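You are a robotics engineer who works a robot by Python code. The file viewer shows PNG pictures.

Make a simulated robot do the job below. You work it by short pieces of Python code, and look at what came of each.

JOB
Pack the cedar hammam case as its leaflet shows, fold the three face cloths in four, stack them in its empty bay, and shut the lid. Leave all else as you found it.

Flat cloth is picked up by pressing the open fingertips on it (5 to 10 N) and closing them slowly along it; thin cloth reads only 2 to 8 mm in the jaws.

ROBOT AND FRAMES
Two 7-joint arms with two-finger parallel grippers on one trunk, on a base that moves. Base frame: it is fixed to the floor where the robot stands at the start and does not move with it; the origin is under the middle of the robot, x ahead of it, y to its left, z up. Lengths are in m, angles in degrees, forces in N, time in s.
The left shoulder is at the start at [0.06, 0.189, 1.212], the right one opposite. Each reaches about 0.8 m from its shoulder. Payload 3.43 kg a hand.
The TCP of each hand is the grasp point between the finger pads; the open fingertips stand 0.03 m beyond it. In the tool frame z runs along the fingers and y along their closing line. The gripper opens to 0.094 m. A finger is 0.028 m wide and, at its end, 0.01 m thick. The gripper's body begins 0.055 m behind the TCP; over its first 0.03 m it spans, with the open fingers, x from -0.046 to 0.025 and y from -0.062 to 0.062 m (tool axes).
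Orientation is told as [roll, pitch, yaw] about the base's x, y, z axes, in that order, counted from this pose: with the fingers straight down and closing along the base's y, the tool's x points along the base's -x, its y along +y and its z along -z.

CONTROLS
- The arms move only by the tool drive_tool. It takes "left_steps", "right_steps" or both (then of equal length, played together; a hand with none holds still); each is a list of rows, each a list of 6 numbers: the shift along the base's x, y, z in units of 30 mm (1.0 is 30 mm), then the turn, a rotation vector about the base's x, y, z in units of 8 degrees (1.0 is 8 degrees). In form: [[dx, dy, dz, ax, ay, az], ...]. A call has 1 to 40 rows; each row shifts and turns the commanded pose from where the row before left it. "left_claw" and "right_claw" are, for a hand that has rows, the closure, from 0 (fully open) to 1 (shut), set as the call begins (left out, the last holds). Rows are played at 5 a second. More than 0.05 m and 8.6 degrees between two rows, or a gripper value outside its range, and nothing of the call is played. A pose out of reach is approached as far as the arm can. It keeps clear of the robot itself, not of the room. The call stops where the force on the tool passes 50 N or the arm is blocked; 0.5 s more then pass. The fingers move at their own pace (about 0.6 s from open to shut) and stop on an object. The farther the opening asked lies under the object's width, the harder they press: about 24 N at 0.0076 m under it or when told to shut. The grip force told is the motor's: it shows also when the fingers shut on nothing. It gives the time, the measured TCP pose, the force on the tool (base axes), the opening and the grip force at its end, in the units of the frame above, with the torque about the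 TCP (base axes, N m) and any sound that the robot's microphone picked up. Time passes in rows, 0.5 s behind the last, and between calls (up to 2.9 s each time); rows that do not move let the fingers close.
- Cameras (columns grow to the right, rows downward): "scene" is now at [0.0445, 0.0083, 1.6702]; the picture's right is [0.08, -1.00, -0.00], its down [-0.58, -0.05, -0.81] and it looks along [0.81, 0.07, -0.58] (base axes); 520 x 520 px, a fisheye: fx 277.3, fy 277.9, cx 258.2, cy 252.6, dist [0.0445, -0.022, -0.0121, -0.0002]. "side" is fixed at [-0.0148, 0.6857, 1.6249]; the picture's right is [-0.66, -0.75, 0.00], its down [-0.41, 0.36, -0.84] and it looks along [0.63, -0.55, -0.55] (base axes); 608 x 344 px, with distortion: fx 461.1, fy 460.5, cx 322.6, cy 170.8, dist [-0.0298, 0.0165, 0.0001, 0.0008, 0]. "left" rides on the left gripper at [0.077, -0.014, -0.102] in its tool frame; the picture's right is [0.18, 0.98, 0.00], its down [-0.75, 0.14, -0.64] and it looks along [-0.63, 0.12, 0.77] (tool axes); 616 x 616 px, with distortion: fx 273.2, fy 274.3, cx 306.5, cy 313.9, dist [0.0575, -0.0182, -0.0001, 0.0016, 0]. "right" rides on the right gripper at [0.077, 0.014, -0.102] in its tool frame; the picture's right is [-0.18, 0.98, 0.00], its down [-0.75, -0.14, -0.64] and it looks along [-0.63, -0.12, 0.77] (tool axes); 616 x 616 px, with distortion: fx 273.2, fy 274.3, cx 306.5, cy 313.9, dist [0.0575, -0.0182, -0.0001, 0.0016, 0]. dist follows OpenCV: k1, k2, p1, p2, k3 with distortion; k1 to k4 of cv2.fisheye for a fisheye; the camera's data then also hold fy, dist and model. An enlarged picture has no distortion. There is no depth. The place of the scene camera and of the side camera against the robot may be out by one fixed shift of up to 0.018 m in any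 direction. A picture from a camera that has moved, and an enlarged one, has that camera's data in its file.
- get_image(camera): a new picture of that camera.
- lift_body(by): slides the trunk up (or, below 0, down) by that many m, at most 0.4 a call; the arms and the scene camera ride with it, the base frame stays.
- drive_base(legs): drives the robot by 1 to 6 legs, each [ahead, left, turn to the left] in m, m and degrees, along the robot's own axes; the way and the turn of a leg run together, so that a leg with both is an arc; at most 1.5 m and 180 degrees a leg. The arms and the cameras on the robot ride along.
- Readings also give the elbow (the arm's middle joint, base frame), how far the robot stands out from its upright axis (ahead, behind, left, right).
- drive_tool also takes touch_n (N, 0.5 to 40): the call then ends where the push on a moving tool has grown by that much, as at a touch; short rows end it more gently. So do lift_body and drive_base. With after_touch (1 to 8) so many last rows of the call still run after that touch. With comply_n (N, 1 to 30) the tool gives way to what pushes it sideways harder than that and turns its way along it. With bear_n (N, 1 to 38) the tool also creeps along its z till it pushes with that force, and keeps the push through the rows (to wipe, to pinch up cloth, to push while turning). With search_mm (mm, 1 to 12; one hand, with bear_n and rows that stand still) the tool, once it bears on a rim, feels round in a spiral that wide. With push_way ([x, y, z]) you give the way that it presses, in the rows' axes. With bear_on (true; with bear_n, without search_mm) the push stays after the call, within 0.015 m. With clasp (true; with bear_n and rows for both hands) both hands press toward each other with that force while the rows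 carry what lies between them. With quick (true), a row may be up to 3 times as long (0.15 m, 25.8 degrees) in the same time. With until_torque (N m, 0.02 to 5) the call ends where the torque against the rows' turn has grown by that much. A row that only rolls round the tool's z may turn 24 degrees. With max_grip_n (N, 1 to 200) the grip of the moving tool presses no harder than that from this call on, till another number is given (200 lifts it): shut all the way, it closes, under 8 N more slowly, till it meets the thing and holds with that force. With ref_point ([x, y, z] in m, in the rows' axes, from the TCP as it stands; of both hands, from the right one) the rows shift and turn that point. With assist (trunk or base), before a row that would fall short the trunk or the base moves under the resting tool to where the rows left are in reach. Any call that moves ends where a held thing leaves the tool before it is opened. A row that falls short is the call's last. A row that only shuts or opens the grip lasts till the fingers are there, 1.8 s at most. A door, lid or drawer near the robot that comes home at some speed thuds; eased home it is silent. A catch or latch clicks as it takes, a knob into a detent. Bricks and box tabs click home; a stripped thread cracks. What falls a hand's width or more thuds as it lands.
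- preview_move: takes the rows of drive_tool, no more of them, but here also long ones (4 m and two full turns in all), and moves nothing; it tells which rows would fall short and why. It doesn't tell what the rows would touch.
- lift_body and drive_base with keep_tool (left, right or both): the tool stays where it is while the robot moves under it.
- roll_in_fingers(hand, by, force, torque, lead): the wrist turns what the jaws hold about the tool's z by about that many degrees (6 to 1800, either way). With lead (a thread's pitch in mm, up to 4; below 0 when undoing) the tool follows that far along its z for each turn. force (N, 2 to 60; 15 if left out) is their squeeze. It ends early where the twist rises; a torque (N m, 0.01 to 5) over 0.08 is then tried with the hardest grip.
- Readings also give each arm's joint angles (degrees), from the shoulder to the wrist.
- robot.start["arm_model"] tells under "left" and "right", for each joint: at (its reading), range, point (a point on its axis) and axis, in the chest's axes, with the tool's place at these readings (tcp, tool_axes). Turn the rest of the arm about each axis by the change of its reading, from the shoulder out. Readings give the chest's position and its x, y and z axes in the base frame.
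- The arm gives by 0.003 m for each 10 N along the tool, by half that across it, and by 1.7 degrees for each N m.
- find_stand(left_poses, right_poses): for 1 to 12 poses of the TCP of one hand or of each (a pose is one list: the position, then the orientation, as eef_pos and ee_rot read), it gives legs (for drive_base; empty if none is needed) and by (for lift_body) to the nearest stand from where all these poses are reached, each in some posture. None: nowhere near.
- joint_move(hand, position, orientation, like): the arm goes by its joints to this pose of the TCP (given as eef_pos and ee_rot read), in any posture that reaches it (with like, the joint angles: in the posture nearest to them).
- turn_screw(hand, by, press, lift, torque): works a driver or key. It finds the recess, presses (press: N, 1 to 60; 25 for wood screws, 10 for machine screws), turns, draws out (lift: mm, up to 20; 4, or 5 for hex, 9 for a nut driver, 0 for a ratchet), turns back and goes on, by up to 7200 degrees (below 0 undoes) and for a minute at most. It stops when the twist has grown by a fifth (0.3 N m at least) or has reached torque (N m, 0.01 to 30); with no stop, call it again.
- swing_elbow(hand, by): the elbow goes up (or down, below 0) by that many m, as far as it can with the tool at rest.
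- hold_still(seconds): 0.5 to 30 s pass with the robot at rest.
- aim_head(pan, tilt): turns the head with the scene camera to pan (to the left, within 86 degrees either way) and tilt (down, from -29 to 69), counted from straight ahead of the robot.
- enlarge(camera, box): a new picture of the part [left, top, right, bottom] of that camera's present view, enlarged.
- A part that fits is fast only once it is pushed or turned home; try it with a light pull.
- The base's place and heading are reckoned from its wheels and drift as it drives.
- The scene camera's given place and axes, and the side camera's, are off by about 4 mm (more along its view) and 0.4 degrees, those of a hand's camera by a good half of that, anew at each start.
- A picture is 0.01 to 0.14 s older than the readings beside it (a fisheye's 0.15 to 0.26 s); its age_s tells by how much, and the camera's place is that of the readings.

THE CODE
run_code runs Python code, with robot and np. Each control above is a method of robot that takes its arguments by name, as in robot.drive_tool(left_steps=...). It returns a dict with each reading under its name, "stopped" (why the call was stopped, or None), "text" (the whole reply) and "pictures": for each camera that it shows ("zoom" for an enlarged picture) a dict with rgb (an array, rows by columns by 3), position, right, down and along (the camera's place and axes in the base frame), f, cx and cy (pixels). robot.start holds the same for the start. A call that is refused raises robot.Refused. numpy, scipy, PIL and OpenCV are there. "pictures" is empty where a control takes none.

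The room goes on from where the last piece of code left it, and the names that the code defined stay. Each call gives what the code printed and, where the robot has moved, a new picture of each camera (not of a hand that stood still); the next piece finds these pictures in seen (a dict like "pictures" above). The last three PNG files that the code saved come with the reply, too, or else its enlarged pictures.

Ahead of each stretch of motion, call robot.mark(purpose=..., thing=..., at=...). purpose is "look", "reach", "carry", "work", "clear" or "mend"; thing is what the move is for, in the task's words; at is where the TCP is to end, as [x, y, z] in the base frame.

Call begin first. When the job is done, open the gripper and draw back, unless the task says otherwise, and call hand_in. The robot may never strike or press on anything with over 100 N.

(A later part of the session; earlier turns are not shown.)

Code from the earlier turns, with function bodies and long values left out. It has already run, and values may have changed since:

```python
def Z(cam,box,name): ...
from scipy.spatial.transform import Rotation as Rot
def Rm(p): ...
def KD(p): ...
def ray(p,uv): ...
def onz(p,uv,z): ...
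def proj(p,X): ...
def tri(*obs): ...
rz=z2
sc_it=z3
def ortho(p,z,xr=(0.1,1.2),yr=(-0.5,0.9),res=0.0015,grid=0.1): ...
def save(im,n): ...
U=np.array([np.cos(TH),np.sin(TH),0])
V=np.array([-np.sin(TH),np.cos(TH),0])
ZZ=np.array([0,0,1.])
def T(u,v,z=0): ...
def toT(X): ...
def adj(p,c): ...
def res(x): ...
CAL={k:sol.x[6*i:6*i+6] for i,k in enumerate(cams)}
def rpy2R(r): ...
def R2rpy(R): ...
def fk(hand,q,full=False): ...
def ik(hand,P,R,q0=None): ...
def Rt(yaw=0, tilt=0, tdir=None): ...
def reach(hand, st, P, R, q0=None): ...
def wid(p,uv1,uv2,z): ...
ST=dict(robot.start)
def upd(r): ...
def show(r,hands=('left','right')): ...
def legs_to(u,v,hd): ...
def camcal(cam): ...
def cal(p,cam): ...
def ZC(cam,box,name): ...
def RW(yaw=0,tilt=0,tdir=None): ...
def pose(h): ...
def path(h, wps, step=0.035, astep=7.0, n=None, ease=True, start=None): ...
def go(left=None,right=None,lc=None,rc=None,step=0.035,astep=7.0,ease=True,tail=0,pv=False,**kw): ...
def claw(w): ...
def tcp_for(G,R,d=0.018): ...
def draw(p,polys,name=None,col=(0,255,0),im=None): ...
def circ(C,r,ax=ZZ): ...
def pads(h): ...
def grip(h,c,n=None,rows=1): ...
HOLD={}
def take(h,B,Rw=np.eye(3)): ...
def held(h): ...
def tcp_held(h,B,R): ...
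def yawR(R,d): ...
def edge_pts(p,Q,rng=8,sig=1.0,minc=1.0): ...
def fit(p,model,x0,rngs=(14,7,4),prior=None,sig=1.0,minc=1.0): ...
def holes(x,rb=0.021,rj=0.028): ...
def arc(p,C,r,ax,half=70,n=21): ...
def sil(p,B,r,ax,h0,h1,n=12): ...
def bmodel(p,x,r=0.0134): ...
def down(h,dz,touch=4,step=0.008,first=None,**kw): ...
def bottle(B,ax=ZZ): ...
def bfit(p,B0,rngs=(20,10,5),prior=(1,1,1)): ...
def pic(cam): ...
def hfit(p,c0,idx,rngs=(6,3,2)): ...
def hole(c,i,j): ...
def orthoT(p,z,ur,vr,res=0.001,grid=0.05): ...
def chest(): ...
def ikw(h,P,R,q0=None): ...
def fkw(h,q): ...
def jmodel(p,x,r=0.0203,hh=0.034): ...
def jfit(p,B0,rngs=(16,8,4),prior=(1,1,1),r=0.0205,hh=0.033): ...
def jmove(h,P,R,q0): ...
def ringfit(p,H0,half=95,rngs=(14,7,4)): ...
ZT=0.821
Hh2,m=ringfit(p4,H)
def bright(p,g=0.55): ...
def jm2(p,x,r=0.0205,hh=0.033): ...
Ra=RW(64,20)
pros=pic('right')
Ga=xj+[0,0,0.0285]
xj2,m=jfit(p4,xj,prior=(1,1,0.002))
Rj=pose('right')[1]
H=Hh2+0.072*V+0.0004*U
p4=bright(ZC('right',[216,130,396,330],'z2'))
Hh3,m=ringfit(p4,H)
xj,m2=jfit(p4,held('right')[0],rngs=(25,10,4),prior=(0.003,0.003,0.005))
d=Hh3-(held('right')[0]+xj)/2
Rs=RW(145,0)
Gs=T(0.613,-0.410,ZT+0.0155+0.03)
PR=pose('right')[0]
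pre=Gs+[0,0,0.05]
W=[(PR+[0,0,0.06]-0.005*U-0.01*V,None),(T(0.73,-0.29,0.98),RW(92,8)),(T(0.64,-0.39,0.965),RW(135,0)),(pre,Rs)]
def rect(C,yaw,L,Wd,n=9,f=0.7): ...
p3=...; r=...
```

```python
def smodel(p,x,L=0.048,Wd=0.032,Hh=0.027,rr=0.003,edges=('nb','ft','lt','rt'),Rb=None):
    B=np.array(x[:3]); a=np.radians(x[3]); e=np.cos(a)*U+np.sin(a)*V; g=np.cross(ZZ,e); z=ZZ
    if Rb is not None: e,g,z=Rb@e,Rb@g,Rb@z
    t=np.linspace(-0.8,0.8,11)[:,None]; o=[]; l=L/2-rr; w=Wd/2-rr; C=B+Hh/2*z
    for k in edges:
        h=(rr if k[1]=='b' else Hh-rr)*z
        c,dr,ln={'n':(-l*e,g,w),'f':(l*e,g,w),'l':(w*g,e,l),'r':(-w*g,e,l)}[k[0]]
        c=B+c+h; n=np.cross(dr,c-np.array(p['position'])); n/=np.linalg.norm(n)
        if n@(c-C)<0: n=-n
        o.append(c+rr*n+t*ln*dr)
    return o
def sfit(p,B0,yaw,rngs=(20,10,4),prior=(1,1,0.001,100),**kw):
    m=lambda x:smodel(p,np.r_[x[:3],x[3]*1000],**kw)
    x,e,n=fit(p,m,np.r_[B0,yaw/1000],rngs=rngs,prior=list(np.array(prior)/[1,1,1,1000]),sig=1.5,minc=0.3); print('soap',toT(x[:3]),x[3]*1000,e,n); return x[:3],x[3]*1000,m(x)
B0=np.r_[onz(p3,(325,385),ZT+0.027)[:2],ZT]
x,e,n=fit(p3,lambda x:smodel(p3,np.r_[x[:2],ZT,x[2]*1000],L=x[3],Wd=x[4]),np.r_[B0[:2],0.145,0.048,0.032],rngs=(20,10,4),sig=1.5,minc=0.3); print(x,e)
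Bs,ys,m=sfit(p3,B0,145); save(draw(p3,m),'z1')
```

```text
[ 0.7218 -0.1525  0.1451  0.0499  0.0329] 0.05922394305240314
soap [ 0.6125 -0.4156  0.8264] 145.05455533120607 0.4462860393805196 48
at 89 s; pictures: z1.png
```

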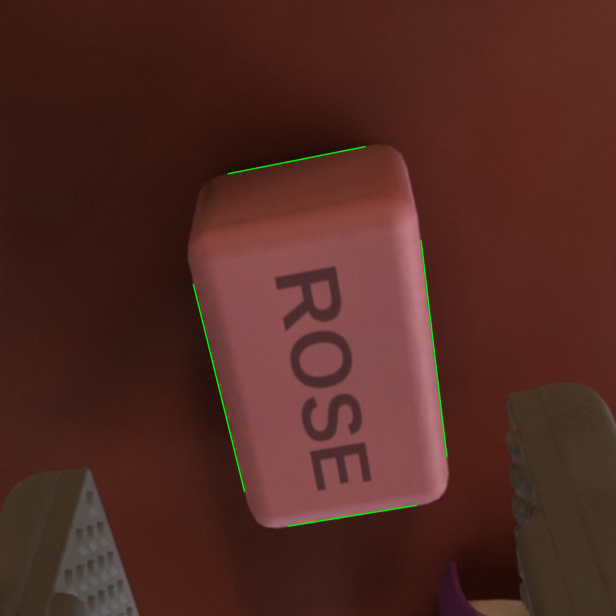

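```python
SD=dict(L=0.0486,Wd=0.0323,Hh=0.030)
Bs,ys,m=sfit(p3,B0,145,**SD)
Rs=RW(ys,0); Gs=np.r_[Bs[:2],ZT+0.0165+0.03]
r=go(right=[(Gs+[0,0,0.025],Rs),(Gs,Rs)],step=0.018)
r=grip('right',1.0,20)
p4=ZC('right',[226,180,386,340],'z1')
Bs2,ys2,m=sfit(p4,Bs,ys,edges=('nb','ft'),prior=(0.002,0.002,0.002,2),**SD); save(draw(p4,smodel(p4,np.r_[Bs2,ys2],**SD)),'z1')
P,R=pose('right'); print(R.T@(Bs2-P), ST['right_ee_rot'][2]-22.2)
```

```text
soap [ 0.6109 -0.4142  0.8197] 144.96368915096102 0.5456906856737658 48
t=90.6 stop=None
 right T[ 0.6111 -0.4139  0.8678] rot[-0.2, 0.1, 167.3] F[0.0, 0.2, 0.3] w=0.0483 g=0.1 q[-6.5, 50.6, 8.2, 113.0, 1.0, 7.8, -139.5]
 base [0.2889, -0.1697, 22.1] chest [0.2887, -0.1684, 1.1831]
t=91.6 stop=None
 right T[ 0.611  -0.4138  0.868 ] rot[-0.1, 0.0, 167.2] F[0.5, -0.1, 1.8] w=0.0309 g=18.4 q[-6.6, 50.7, 8.2, 112.8, 0.3, 8.1, -138.7]
 base [0.2889, -0.1697, 22.1] chest [0.2884, -0.1686, 1.1831]
  ! left_mean force: [0.16, 0.09, -0.04]
  ! right_mean force: [-0.18, 0.04, 0.67]
soap [ 0.6113 -0.4145  0.82  ] 145.09896575332812 0.07098769957779322 26
[0.0006 0.0004 0.048 ] 145.0
at 92 s; pictures: scene, right, side, z1.png
```

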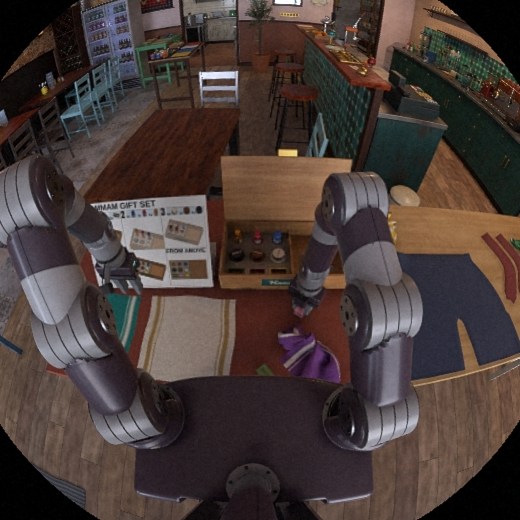

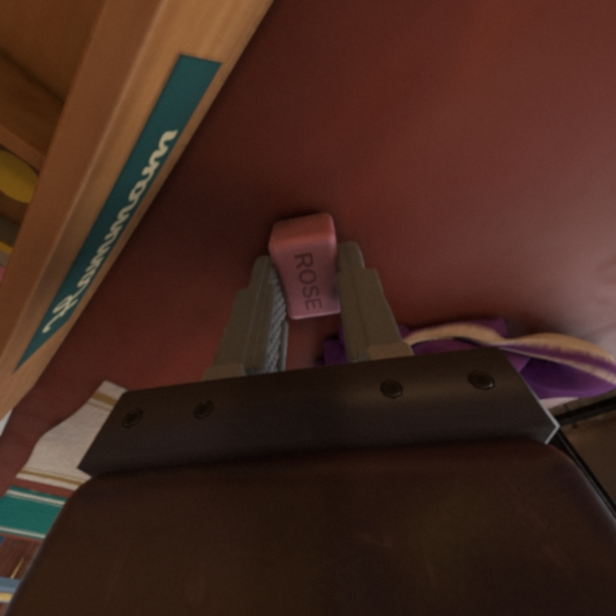

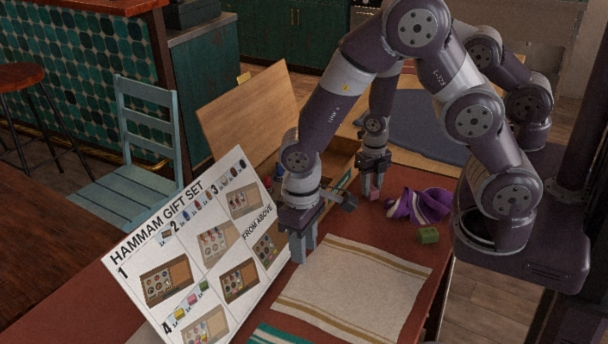

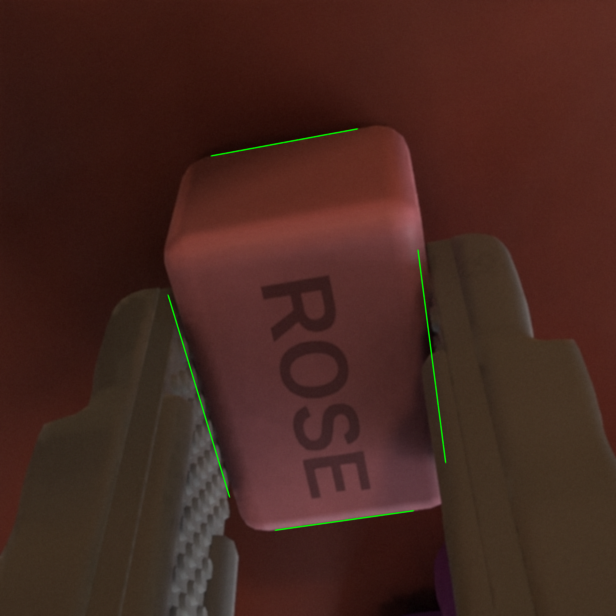

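```python
take('right',Bs2+0.0007*R[:,1])
Rp=RW(89.65,0); H=hole(Hh2,1,0); print(toT(H))
robot.mark(purpose='carry',thing='pink soap (rose)',at=list(tcp_held('right',H-[0,0,0.014],Rp)))
PR=pose('right')[0]
W=[(PR+[0,0,0.06],RW(138,0)),(tcp_held('right',T(0.67,-0.34,0.93),Rp),RW(112,0)),(tcp_held('right',H+[0,0,0.08]+0.002*U,Rp),Rp),(tcp_held('right',H+[0,0,0.016]+0.003*U,Rp),Rp)]
r=go(right=W,step=0.03)
p4=bright(ZC('right',[216,140,396,340],'z2'),0.7)
def pmodel(x):
    C=x[:3]; y=x[3]*1000; o=rect(C,y,0.0614,0.045,11,0.9); i=rect(C,y,0.0514,0.035,11,0.9)
    return [o[0],i[0],o[2][:5],o[3][:5],i[2][:3],i[3][:3]]
def pfit(p,H0,yaw=89.65,rngs=(10,6,3)):
    x,e,n=fit(p,pmodel,np.r_[H0,yaw/1000],rngs=rngs,prior=[1,1,0.002,0.001],sig=1.5,minc=0.3); print('pocket',toT(x[:3]),x[3]*1000,e,n); return x[:3],x[3]*1000,pmodel(x)
save(draw(p4,pmodel(np.r_[H,0.08965])+smodel(p4,np.r_[held('right')[0],89.65],**SD)),'z1')
```

```text
[ 0.737  -0.2797  0.8432]
t=94.5 stop=None
 right T[ 0.7408 -0.278   0.9061] rot[-0.2, 0.4, 112.3] F[-0.2, 0.0, -0.3] w=0.0309 g=18.5 q[-20.4, 67.0, -3.5, 75.2, -0.7, 41.1, -69.2]
 base [0.2889, -0.1697, 22.1] chest [0.2887, -0.1679, 1.1913]
at 95 s; pictures: scene, right, side, z2.png, z1.png
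```

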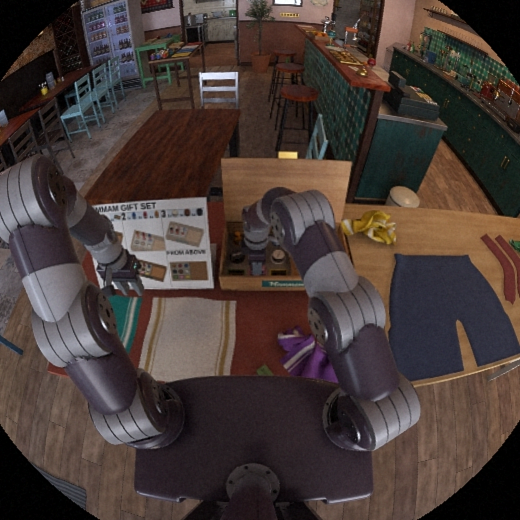

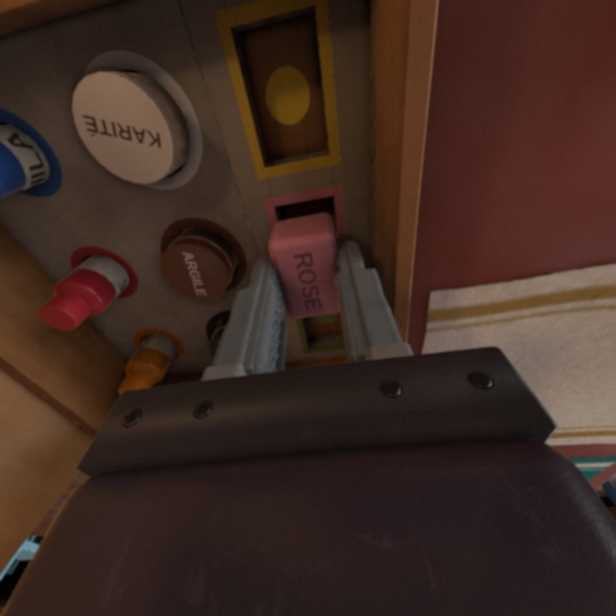

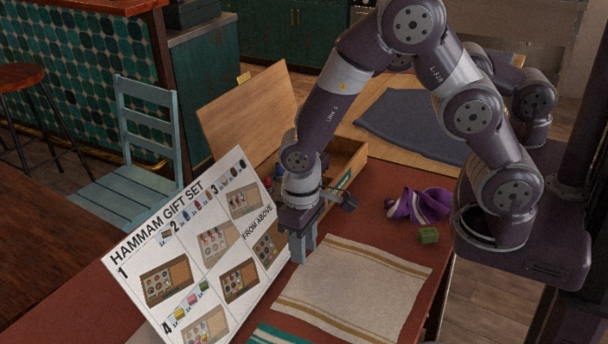

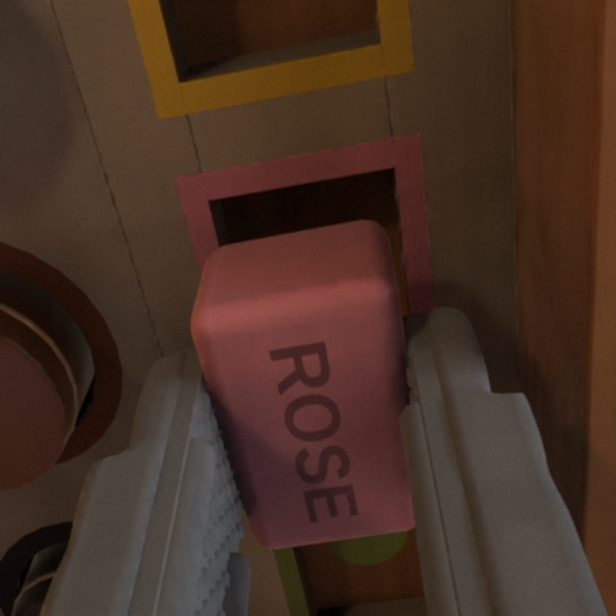

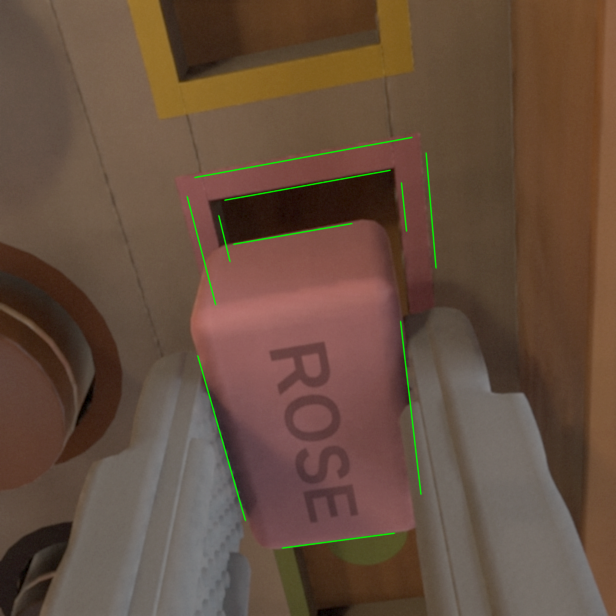

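```python
Hp,yp,m=pfit(p4,H+0.0008*U); save(draw(p4,m),'z1')
pr=bright(pic('right'),0.7)
x,e,n=fit(pr,lambda x:rect(x[:3],x[3]*1000,0.0614,0.045,11,0.9)[1:]+rect(x[:3],x[3]*1000,0.0514,0.035,11,0.9),np.r_[hole(Hp,0,-1),0.08965],rngs=(4,2),sig=0.8); print(toT(hole(x[:3],0,1)),x[3]*1000,e)
B,A=held('right'); d=Hp-B; print(toT(d),ST['right_ee_rot'][2]-22.2)
```

```text
pocket [ 0.7381 -0.2808  0.8454] 89.44276307739399 0.493685904336818 42
[ 0.7381 -0.28    0.843 ] 89.54735583580937 0.2775610945804975
[-0.0018 -0.0019 -0.0127] 90.1
at 95 s; pictures: z1.png
```

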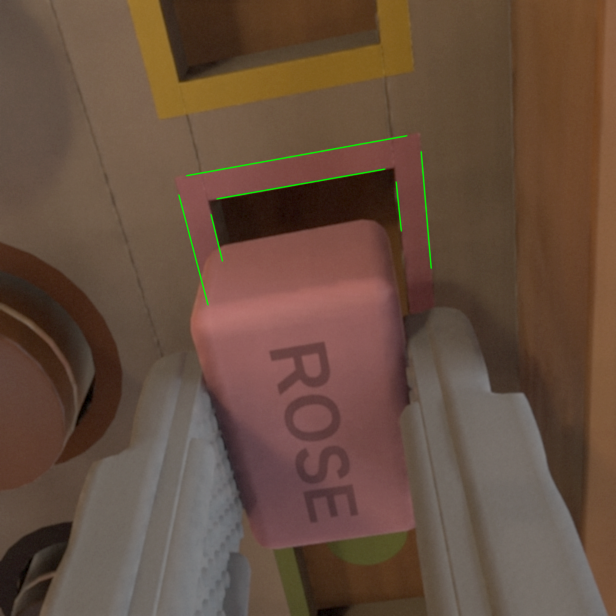

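```python
Hp=T(0.7381,-0.2802,0.8435)
def seat(h,Ht,Rg,dz,first=0.004,touch=4):
    P,R=pose(h); Pt=tcp_held(h,Ht,Rg); d=Pt-P; a=np.degrees(Rot.from_matrix(Rg@R.T).as_rotvec())/8
    n=int(np.ceil(dz/0.008)); rows=[[d[0]/.03,d[1]/.03,-first/.03]+list(a)]+[[0,0,-dz/n/.03,0,0,0]]*n
    r=upd(robot.drive_tool(**{h+'_steps':[[float(v) for v in w] for w in rows]},touch_n=touch)); show(r,[h]); print('bottom over rim',toT(held(h)[0]-Ht)); return r
r=seat('right',Hp,RW(89.6,0),0.029)
p4=bright(ZC('right',[216,140,396,340],'z2'),0.7)
```

```text
t=96.6 stop=stopped in row 5 (right hand): the force on the tool changed by as much as was asked; the commanded pose now lies on the row's line, as far along as the tool got
 right T[ 0.7397 -0.2805  0.8761] rot[0.1, -0.3, 111.4] F[-0.4, 0.8, 0.6] w=0.0309 g=18.7 q[-19.9, 70.5, -2.3, 73.1, 0.4, 38.6, -69.7]
 base [0.2889, -0.1697, 22.1] chest [0.2885, -0.1679, 1.1913]
bottom over rim [ 0.0003 -0.0006 -0.0154]
at 97 s; pictures: scene, right, side, z2.png
```

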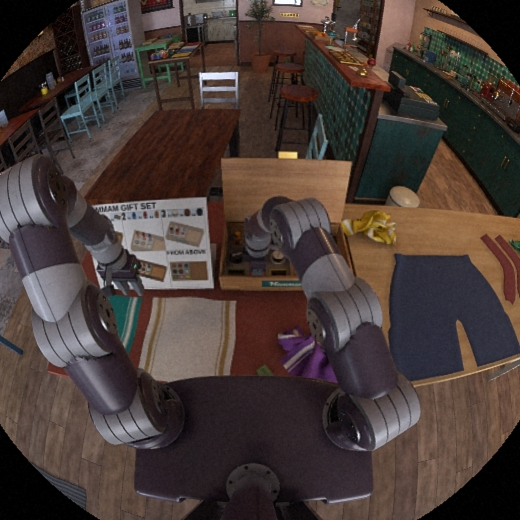

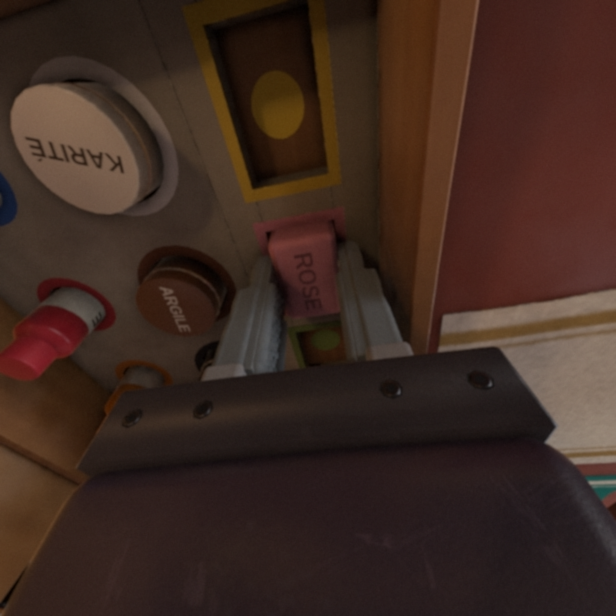

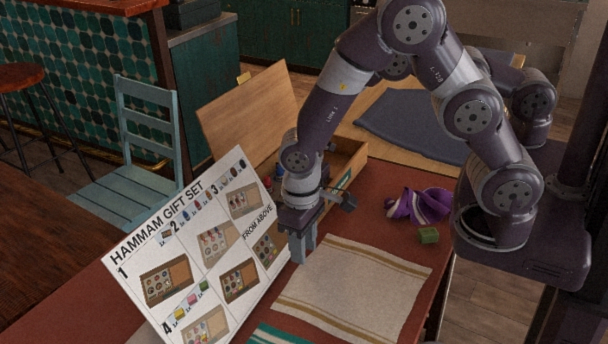

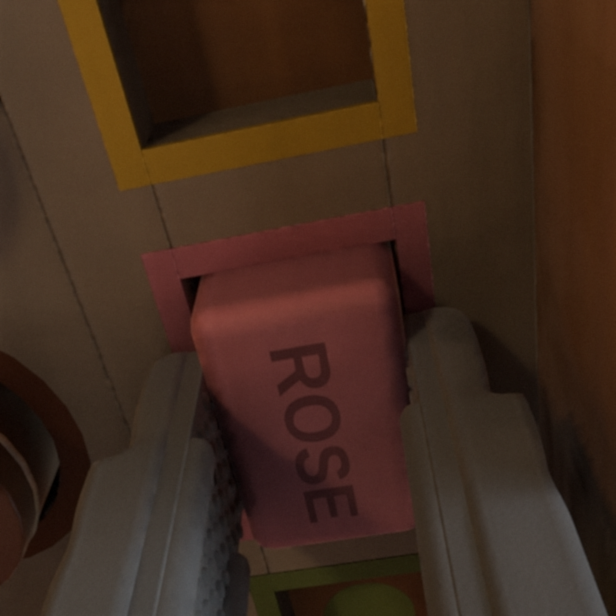

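```python
robot.mark(purpose='clear',thing='pink soap (rose)',at=list(pose('right')[0]+[0,0,0.09]))
r=grip('right',claw(0.038))
q=adj(sc_it,CAL['scene']); print(toT(onz(q,[(114,283),(153,305),(139,333),(97,311)],0.846)))
q=adj(rz,CAL['right']); print(toT(onz(q,[(320,168),(402,186),(385,229),(306,205)],0.846)))
Go=T(0.411,-0.299,ZT+0.0465)
for h,yw in (('right',50),('right',230),('left',50),('left',230)):
    for q0 in ([0,20,80,90,0,-10,0],[0,50,10,140,0,0,0]):
        qq,e=ikw(h,Go,RW(yw,0),q0); print(h,yw,np.round(qq),round(e,1))
```

```text
t=97.2 stop=None
 right T[ 0.7396 -0.2806  0.8761] rot[0.1, -0.2, 111.4] F[-0.6, 0.4, 0.3] w=0.0381 g=0.1 q[-19.9, 70.5, -2.4, 73.0, 0.4, 38.8, -69.7]
 base [0.2889, -0.1697, 22.1] chest [0.2887, -0.168, 1.1913]
  ! left_mean force: [-0.14, -0.14, 0.02]
  ! right_mean force: [-0.6, 0.29, 0.46]
[[ 0.4396 -0.2945  0.846 ]
 [ 0.4074 -0.3214  0.846 ]
 [ 0.387  -0.2958  0.846 ]
 [ 0.4188 -0.2663  0.846 ]]
[[ 0.3862 -0.3039  0.846 ]
 [ 0.4219 -0.2701  0.846 ]
 [ 0.4424 -0.2913  0.846 ]
 [ 0.4026 -0.3225  0.846 ]]
right 50 [-46.   6.  74. 100.  -2.   0.  -1.] 0.0
right 50 [-46.  50.  12. 139.   0. -21.  -4.] 0.0
right 230 [-46.   6.  74. 100.  88.  -0.  88.] 0.0
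right 230 [-46.   6.  74. 100.  88.  -0.  88.] 0.0
left 50 [-56.  12.  70.  90.  -1.   8. 107.] 0.0
left 50 [-56.  51.   7. 131.   1.  -9. 106.] 0.0
left 230 [-56.  14.  67.  92.  -1.   7. -73.] 0.0
left 230 [-56.  51.   7. 131.   1.  -9. -74.] 0.0
at 97 s; pictures: scene, right, side
```

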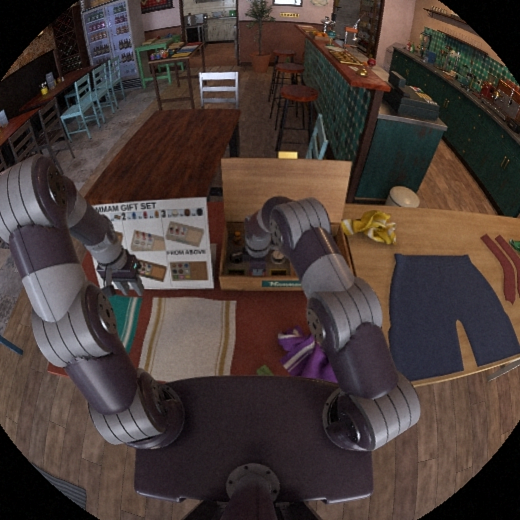

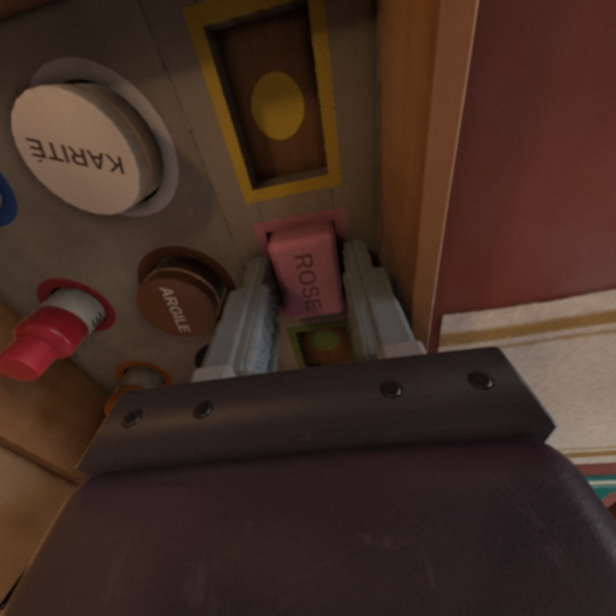

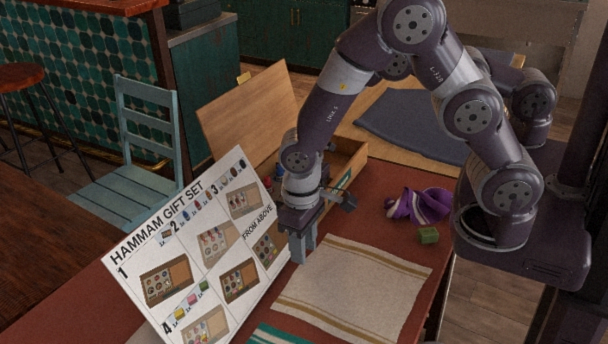

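```python
Ro=RW(41,0); Go=T(0.411,-0.299,ZT+0.0465)
PR=pose('right')[0]
W=[(PR+[0,0,0.085]+0.002*U,None),(T(0.64,-0.29,0.985),RW(70,0)),(T(0.48,-0.297,0.94),Ro),(Go+[0,0,0.045]+0.015*U,Ro)]
r=go(right=W+[(Go,Ro)],pv=True)
ps=pic('side')
c0=ST['chest position']; print(toT(c0))
def box(lo,hi):
    import itertools
    c=np.array(list(itertools.product(*zip(lo,hi)))); return [np.array([T(*c[i]),T(*c[j])]) for i in range(8) for j in range(i) if (c[i]!=c[j]).sum()==1]
cu,cv,cz=toT(c0)
save(draw(ps,box((cu-0.1,cv-0.24,cz-0.19),(cu+0.125,cv+0.24,cz-0.1))),'z1')
```

```text
15 right hand would fall short: row 12, 13, 14, 15 (row 12: the arm would meet the robot's body; short by 0.015 m and 0.0 degrees; another posture of the arm reaches the last pose; with assist the robot looks for a place from which the rows are in reach)
[ 0.2038 -0.2646  1.1913]
at 97 s; pictures: scene, side, z1.png
```

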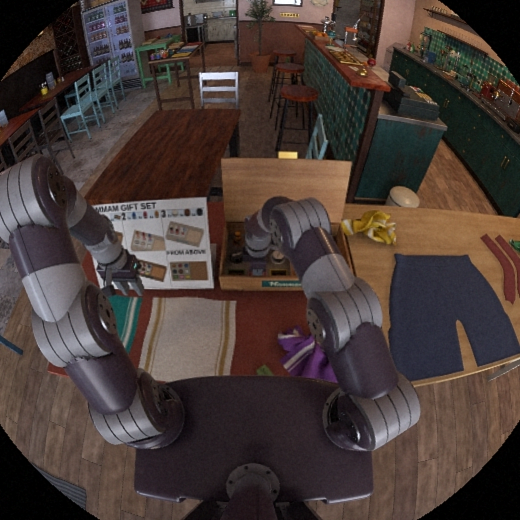

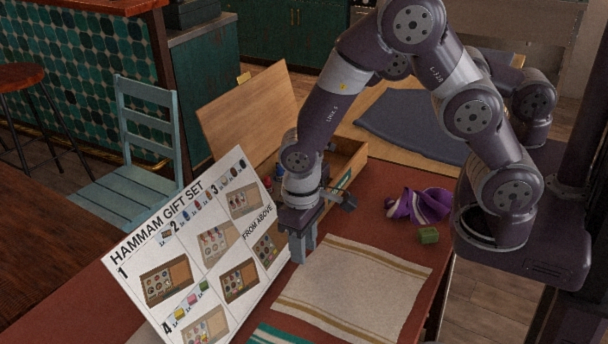

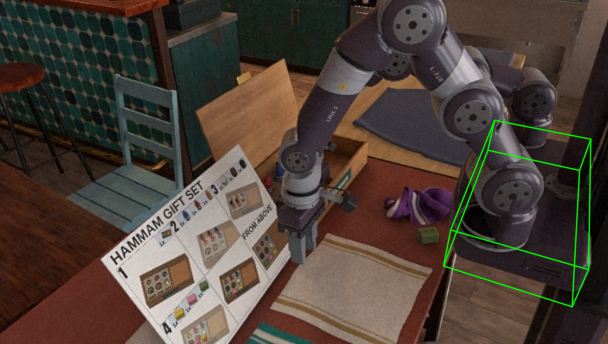

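```python
r=upd(robot.lift_body(by=0.09)); show(r)
W=[(T(0.66,-0.287,0.975),RW(75,0)),(T(0.49,-0.297,0.935),Ro),(Go+[0,0,0.04]+0.012*U,Ro)]
r=go(right=W+[(Go,Ro)],pv=True)
```

```text
t=98.9 stop=None
 left T[0.5803 0.0603 1.1183] rot[-0.1, 0.0, 21.9] F[0.3, 0.3, 0.2] w=0.0326 g=0.1 q[23.4, 32.3, -7.3, 126.3, 0.1, 28.7, -23.8]
 right T[ 0.7404 -0.2805  0.9655] rot[0.2, -0.2, 111.4] F[-0.8, -0.1, 0.0] w=0.0381 g=0.1 q[-19.9, 70.9, -3.1, 73.3, 0.4, 38.8, -69.7]
 base [0.2889, -0.1697, 22.1] chest [0.2892, -0.1674, 1.2813]
12 every row is in reach
at 99 s; pictures: scene, right, left, side
```

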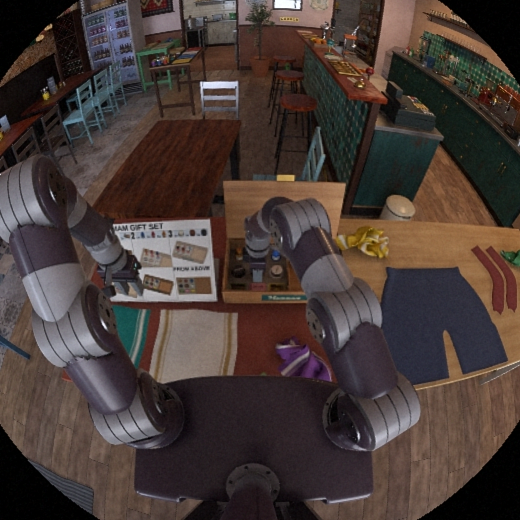

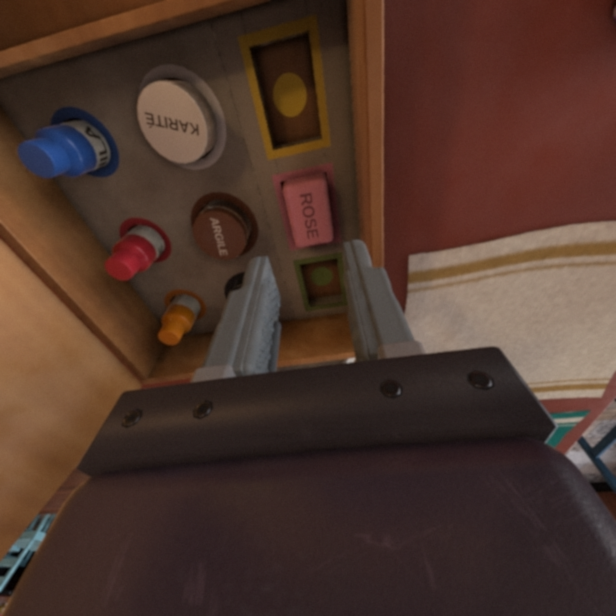

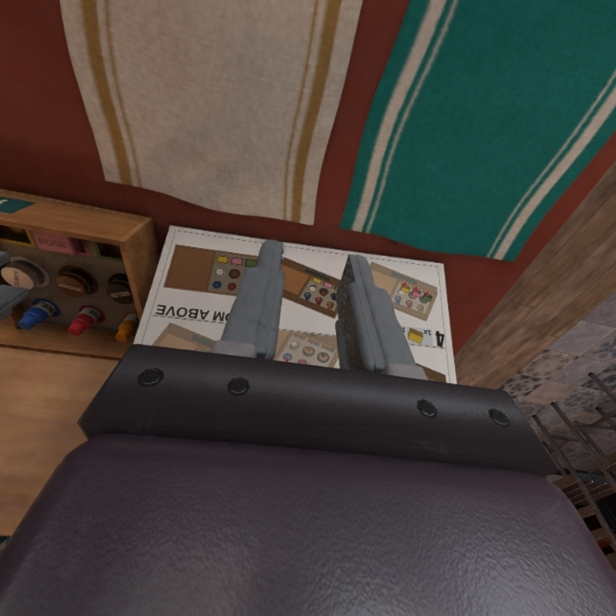

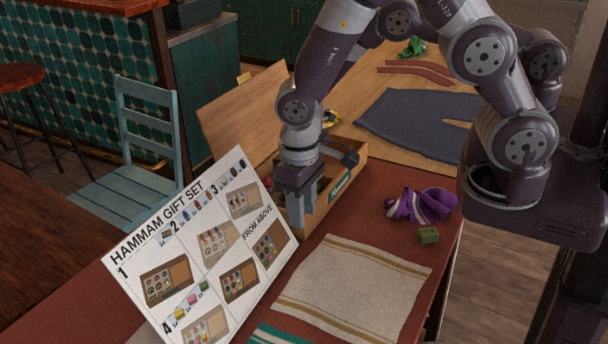

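```python
robot.mark(purpose='reach',thing='green soap (olive)',at=list(Go))
r=go(right=W,rc=claw(0.05))
p3=bright(ZC('right',[238,130,378,290],'z1'),0.7)
save(draw(p3,smodel(p3,np.r_[T(0.411,-0.299,0.820),41],**SD)),'z1')
```

```text
t=101.5 stop=None
 right T[ 0.4217 -0.2988  0.9086] rot[-0.1, 0.1, 63.4] F[-0.4, -0.3, 0.2] w=0.0500 g=0.1 q[-44.3, 49.9, 29.2, 121.3, 0.3, -20.5, 2.8]
 base [0.2889, -0.1697, 22.1] chest [0.2875, -0.1681, 1.2813]
at 102 s; pictures: scene, right, side, z1.png
```

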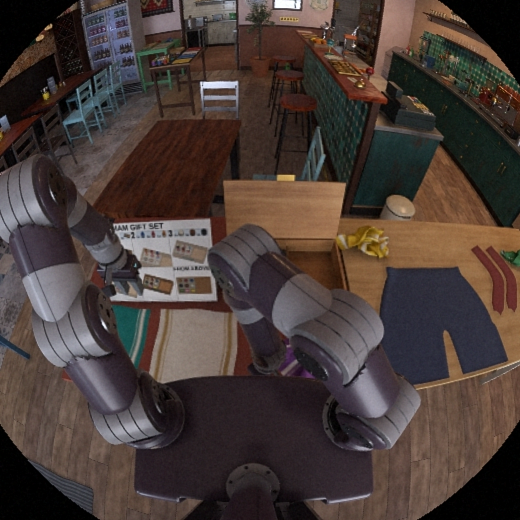

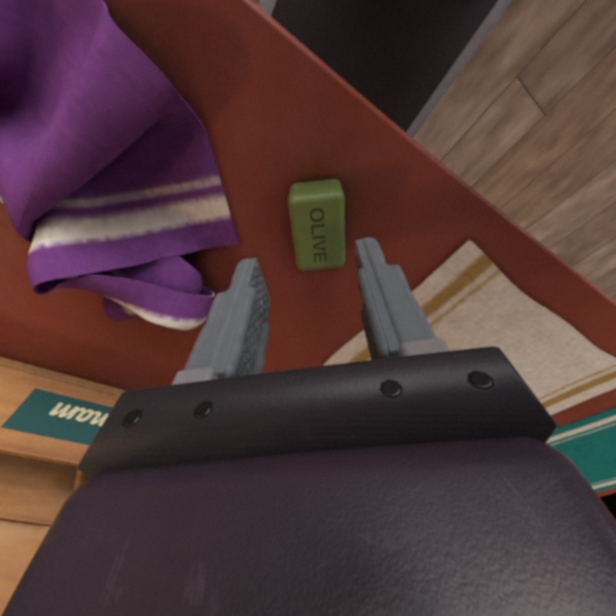

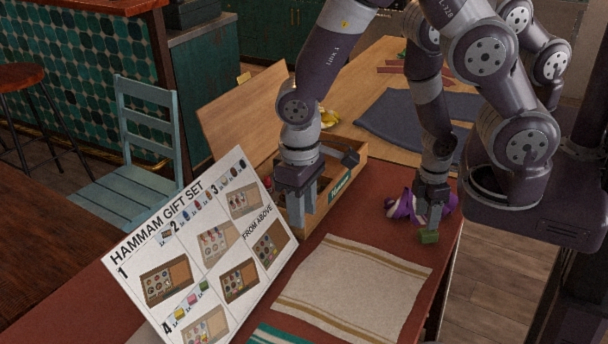

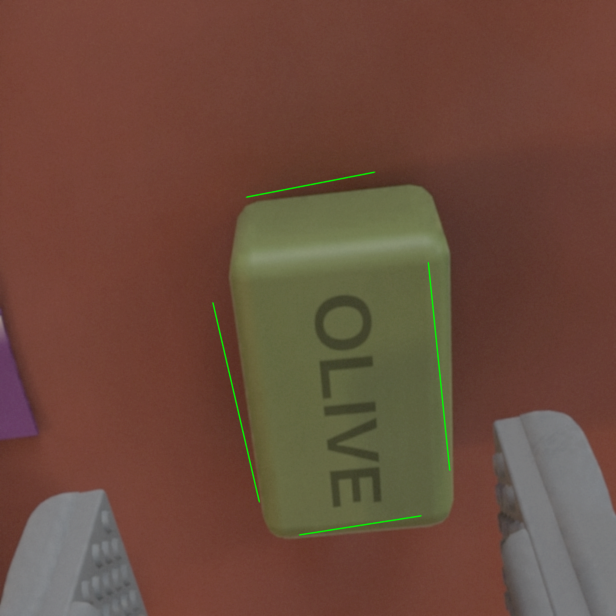

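```python
ppur=pic('right')
B0=np.r_[onz(p3,(348,400),0.85)[:2],0.82]
Bs,ys,m=sfit(p3,B0,36,**SD); save(draw(p3,m),'z1')
Rs=RW(ys,0); Gs=np.r_[Bs[:2],Bs[2]+0.0475]-0.001*Rs[:,1]
r=go(right=[(Gs+[0,0,0.022],Rs),(Gs,Rs)],pv=True)
assert 'every row' in r['text']
r=go(right=[(Gs+[0,0,0.022],Rs),(Gs,Rs)],step=0.018)
r=grip('right',1.0,20)
p4=bright(ZC('right',[226,180,386,340],'z2'),0.7)
Bs2,ys2,m=sfit(p4,Bs,ys,edges=('nb','ft'),prior=(0.002,0.002,0.002,2),**SD); save(draw(p4,smodel(p4,np.r_[Bs2,ys2],**SD)),'z2')
P,R=pose('right'); print(R.T@(Bs2-P), ST['right_ee_rot'][2]-22.2)
```

```text
soap [ 0.4113 -0.2966  0.8198] 36.624702686672585 0.5215448740698829 48
3 every row is in reach
t=102.8 stop=None
 right T[ 0.4119 -0.2982  0.8665] rot[0.2, 0.1, 58.9] F[-0.4, -0.1, -0.1] w=0.0500 g=0.2 q[-45.9, 57.9, 31.4, 114.7, -0.6, -24.0, 9.7]
 base [0.2889, -0.1697, 22.1] chest [0.2876, -0.1681, 1.2813]
t=103.5 stop=None
 right T[ 0.4122 -0.2978  0.8672] rot[0.0, 0.0, 58.9] F[-0.6, -0.2, 0.1] w=0.0313 g=12.6 q[-46.2, 57.7, 31.4, 114.8, 0.1, -24.0, 9.4]
 base [0.2889, -0.1697, 22.1] chest [0.2878, -0.1681, 1.2813]
  ! left_mean force: [-0.15, 0.09, -0.26]
  ! right_mean force: [-0.29, -0.02, -0.11]
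soap [ 0.4116 -0.2964  0.8201] 36.73380776220952 0.07147291244238607 26
[-0.0004  0.0015  0.0471] 36.7
at 104 s; pictures: scene, right, side, z1.png, z2.png
```

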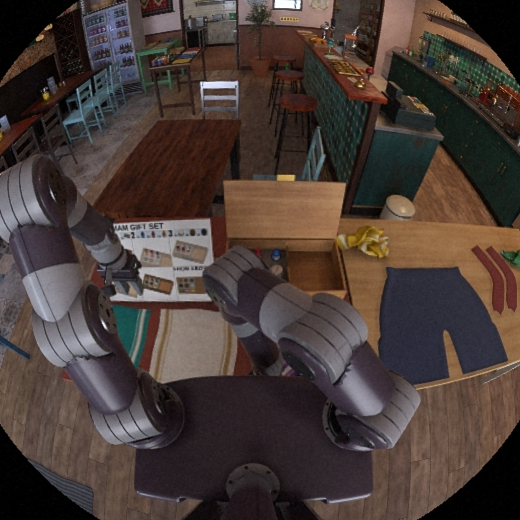

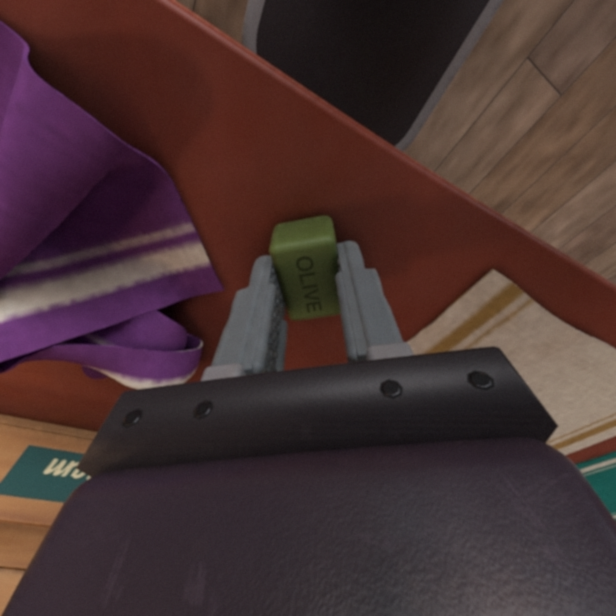

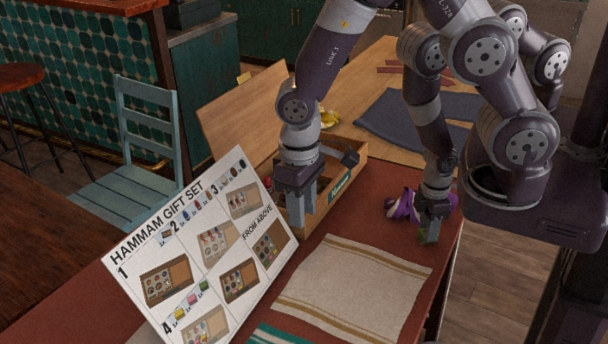

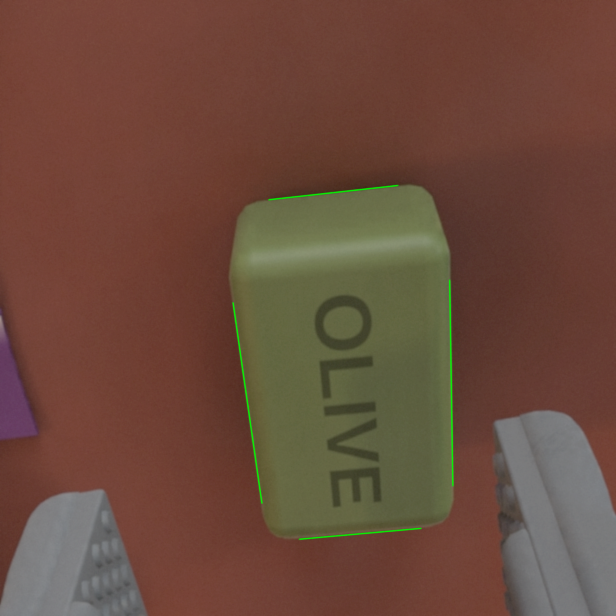

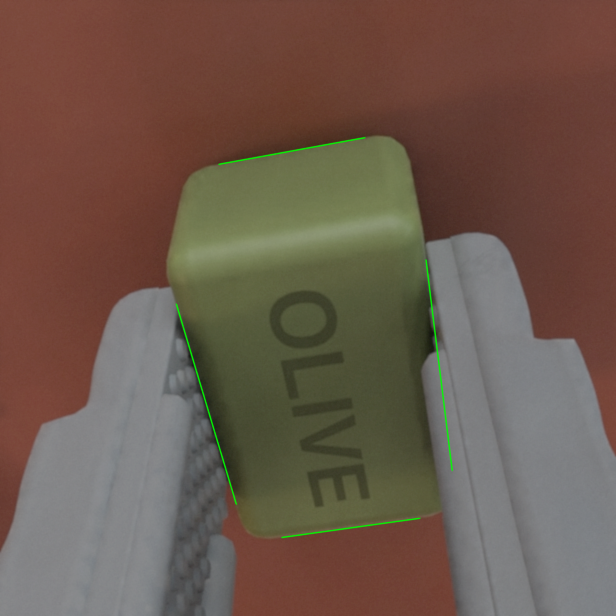

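```python
take('right',Bs2-0.0004*R[:,1])
Rp=RW(89.6,0); H=hole(Hp,0,1); print(toT(H))
robot.mark(purpose='carry',thing='green soap (olive)',at=list(tcp_held('right',H-[0,0,0.014],Rp)))
PR=pose('right')[0]
W=[(PR+[0,0,0.035]+0.02*U,None),(tcp_held('right',T(0.62,-0.245,0.925),Rp),RW(72,0)),(tcp_held('right',H+[0,0,0.08]+0.002*U-0.003*V,Rp),Rp),(tcp_held('right',H+[0,0,0.016]+0.003*U,Rp),Rp)]
r=go(right=W+[(tcp_held('right',H-[0,0,0.016],Rp),Rp)],pv=True)
assert 'every row' in r['text']
r=go(right=W,step=0.03)
p4=bright(ZC('right',[216,140,396,340],'z2'),0.7)
Hg,yp,m=pfit(p4,H); Bs3,ys3,m2=sfit(p4,held('right')[0],89.6,edges=('nb','ft'),rngs=(20,8,4),prior=(0.001,0.001,0.003,1),**SD); save(draw(p4,m+m2),'z2'); print(toT(held('right')[0]))
```

```text
[ 0.7385 -0.2082  0.8435]
15 every row is in reach
t=107.2 stop=None
 right T[ 0.7428 -0.2079  0.9059] rot[0.2, 0.1, 111.6] F[-0.5, 0.3, -0.6] w=0.0309 g=18.9 q[-27.1, 86.3, -2.8, 50.4, 0.0, 46.1, -62.3]
 base [0.2889, -0.1697, 22.1] chest [0.2888, -0.1675, 1.2814]
pocket [ 0.7399 -0.2098  0.8449] 89.41263291044564 0.466840236888428 40
soap [ 0.7415 -0.2076  0.8588] 89.33331348451225 0.06267070965686262 26
[ 0.7415 -0.2076  0.8588]
at 107 s; pictures: scene, right, side, z2.png
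```

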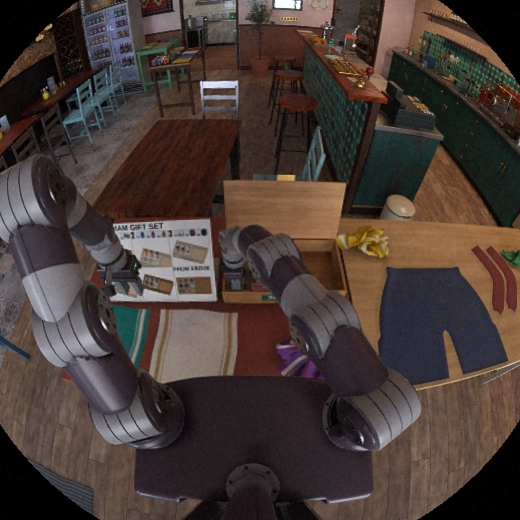

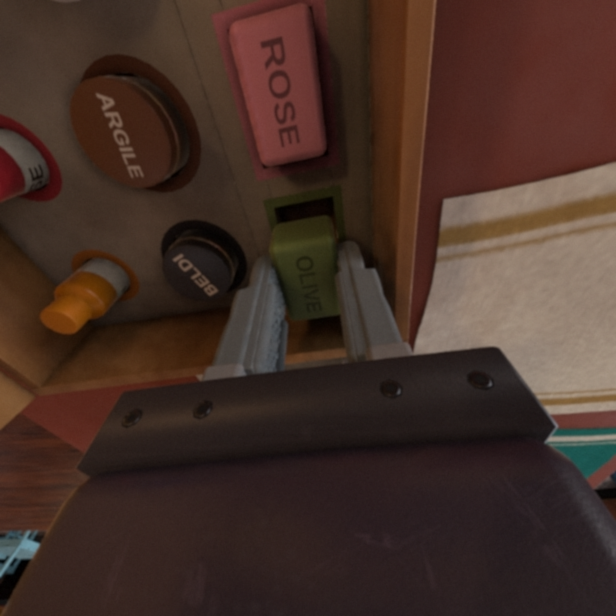

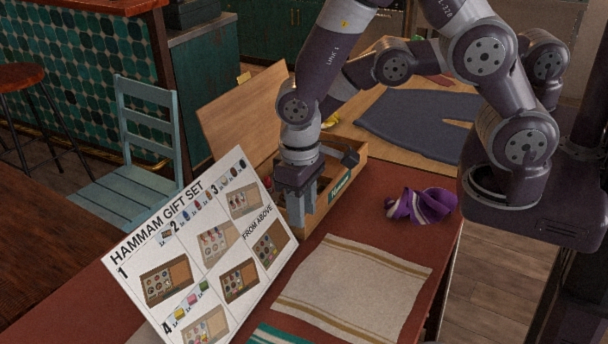

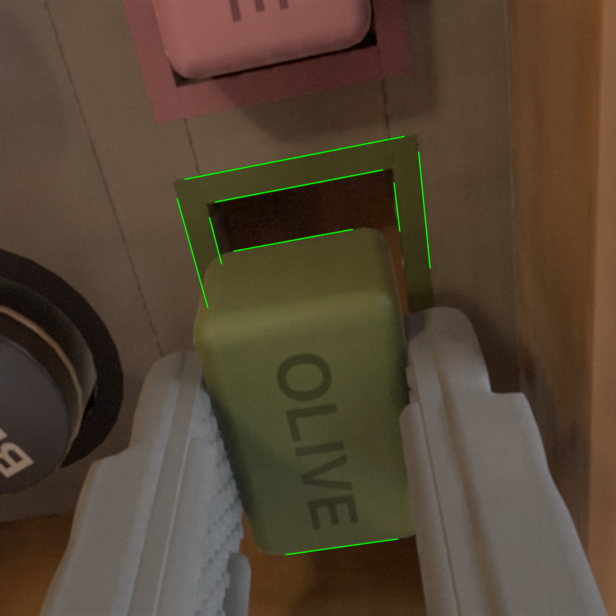

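```python
Hg2=Hg+0.0008*V-0.002*ZZ
r=seat('right',Hg2,RW(89.5,0),0.029)
p4=bright(ZC('right',[216,140,396,340],'z2'),0.7)
```

```text
t=109.3 stop=stopped in row 5 (right hand): the force on the tool changed by as much as was asked; the commanded pose now lies on the row's line, as far along as the tool got
 right T[ 0.7416 -0.2099  0.8756] rot[-0.2, -0.3, 111.6] F[-0.6, -0.1, 0.3] w=0.0309 g=18.9 q[-27.0, 91.4, -2.9, 46.1, 0.3, 44.9, -62.7]
 base [0.2889, -0.1697, 22.1] chest [0.2887, -0.1676, 1.2814]
bottom over rim [ 0.0007 -0.0002 -0.0144]
at 109 s; pictures: scene, right, side, z2.png
```

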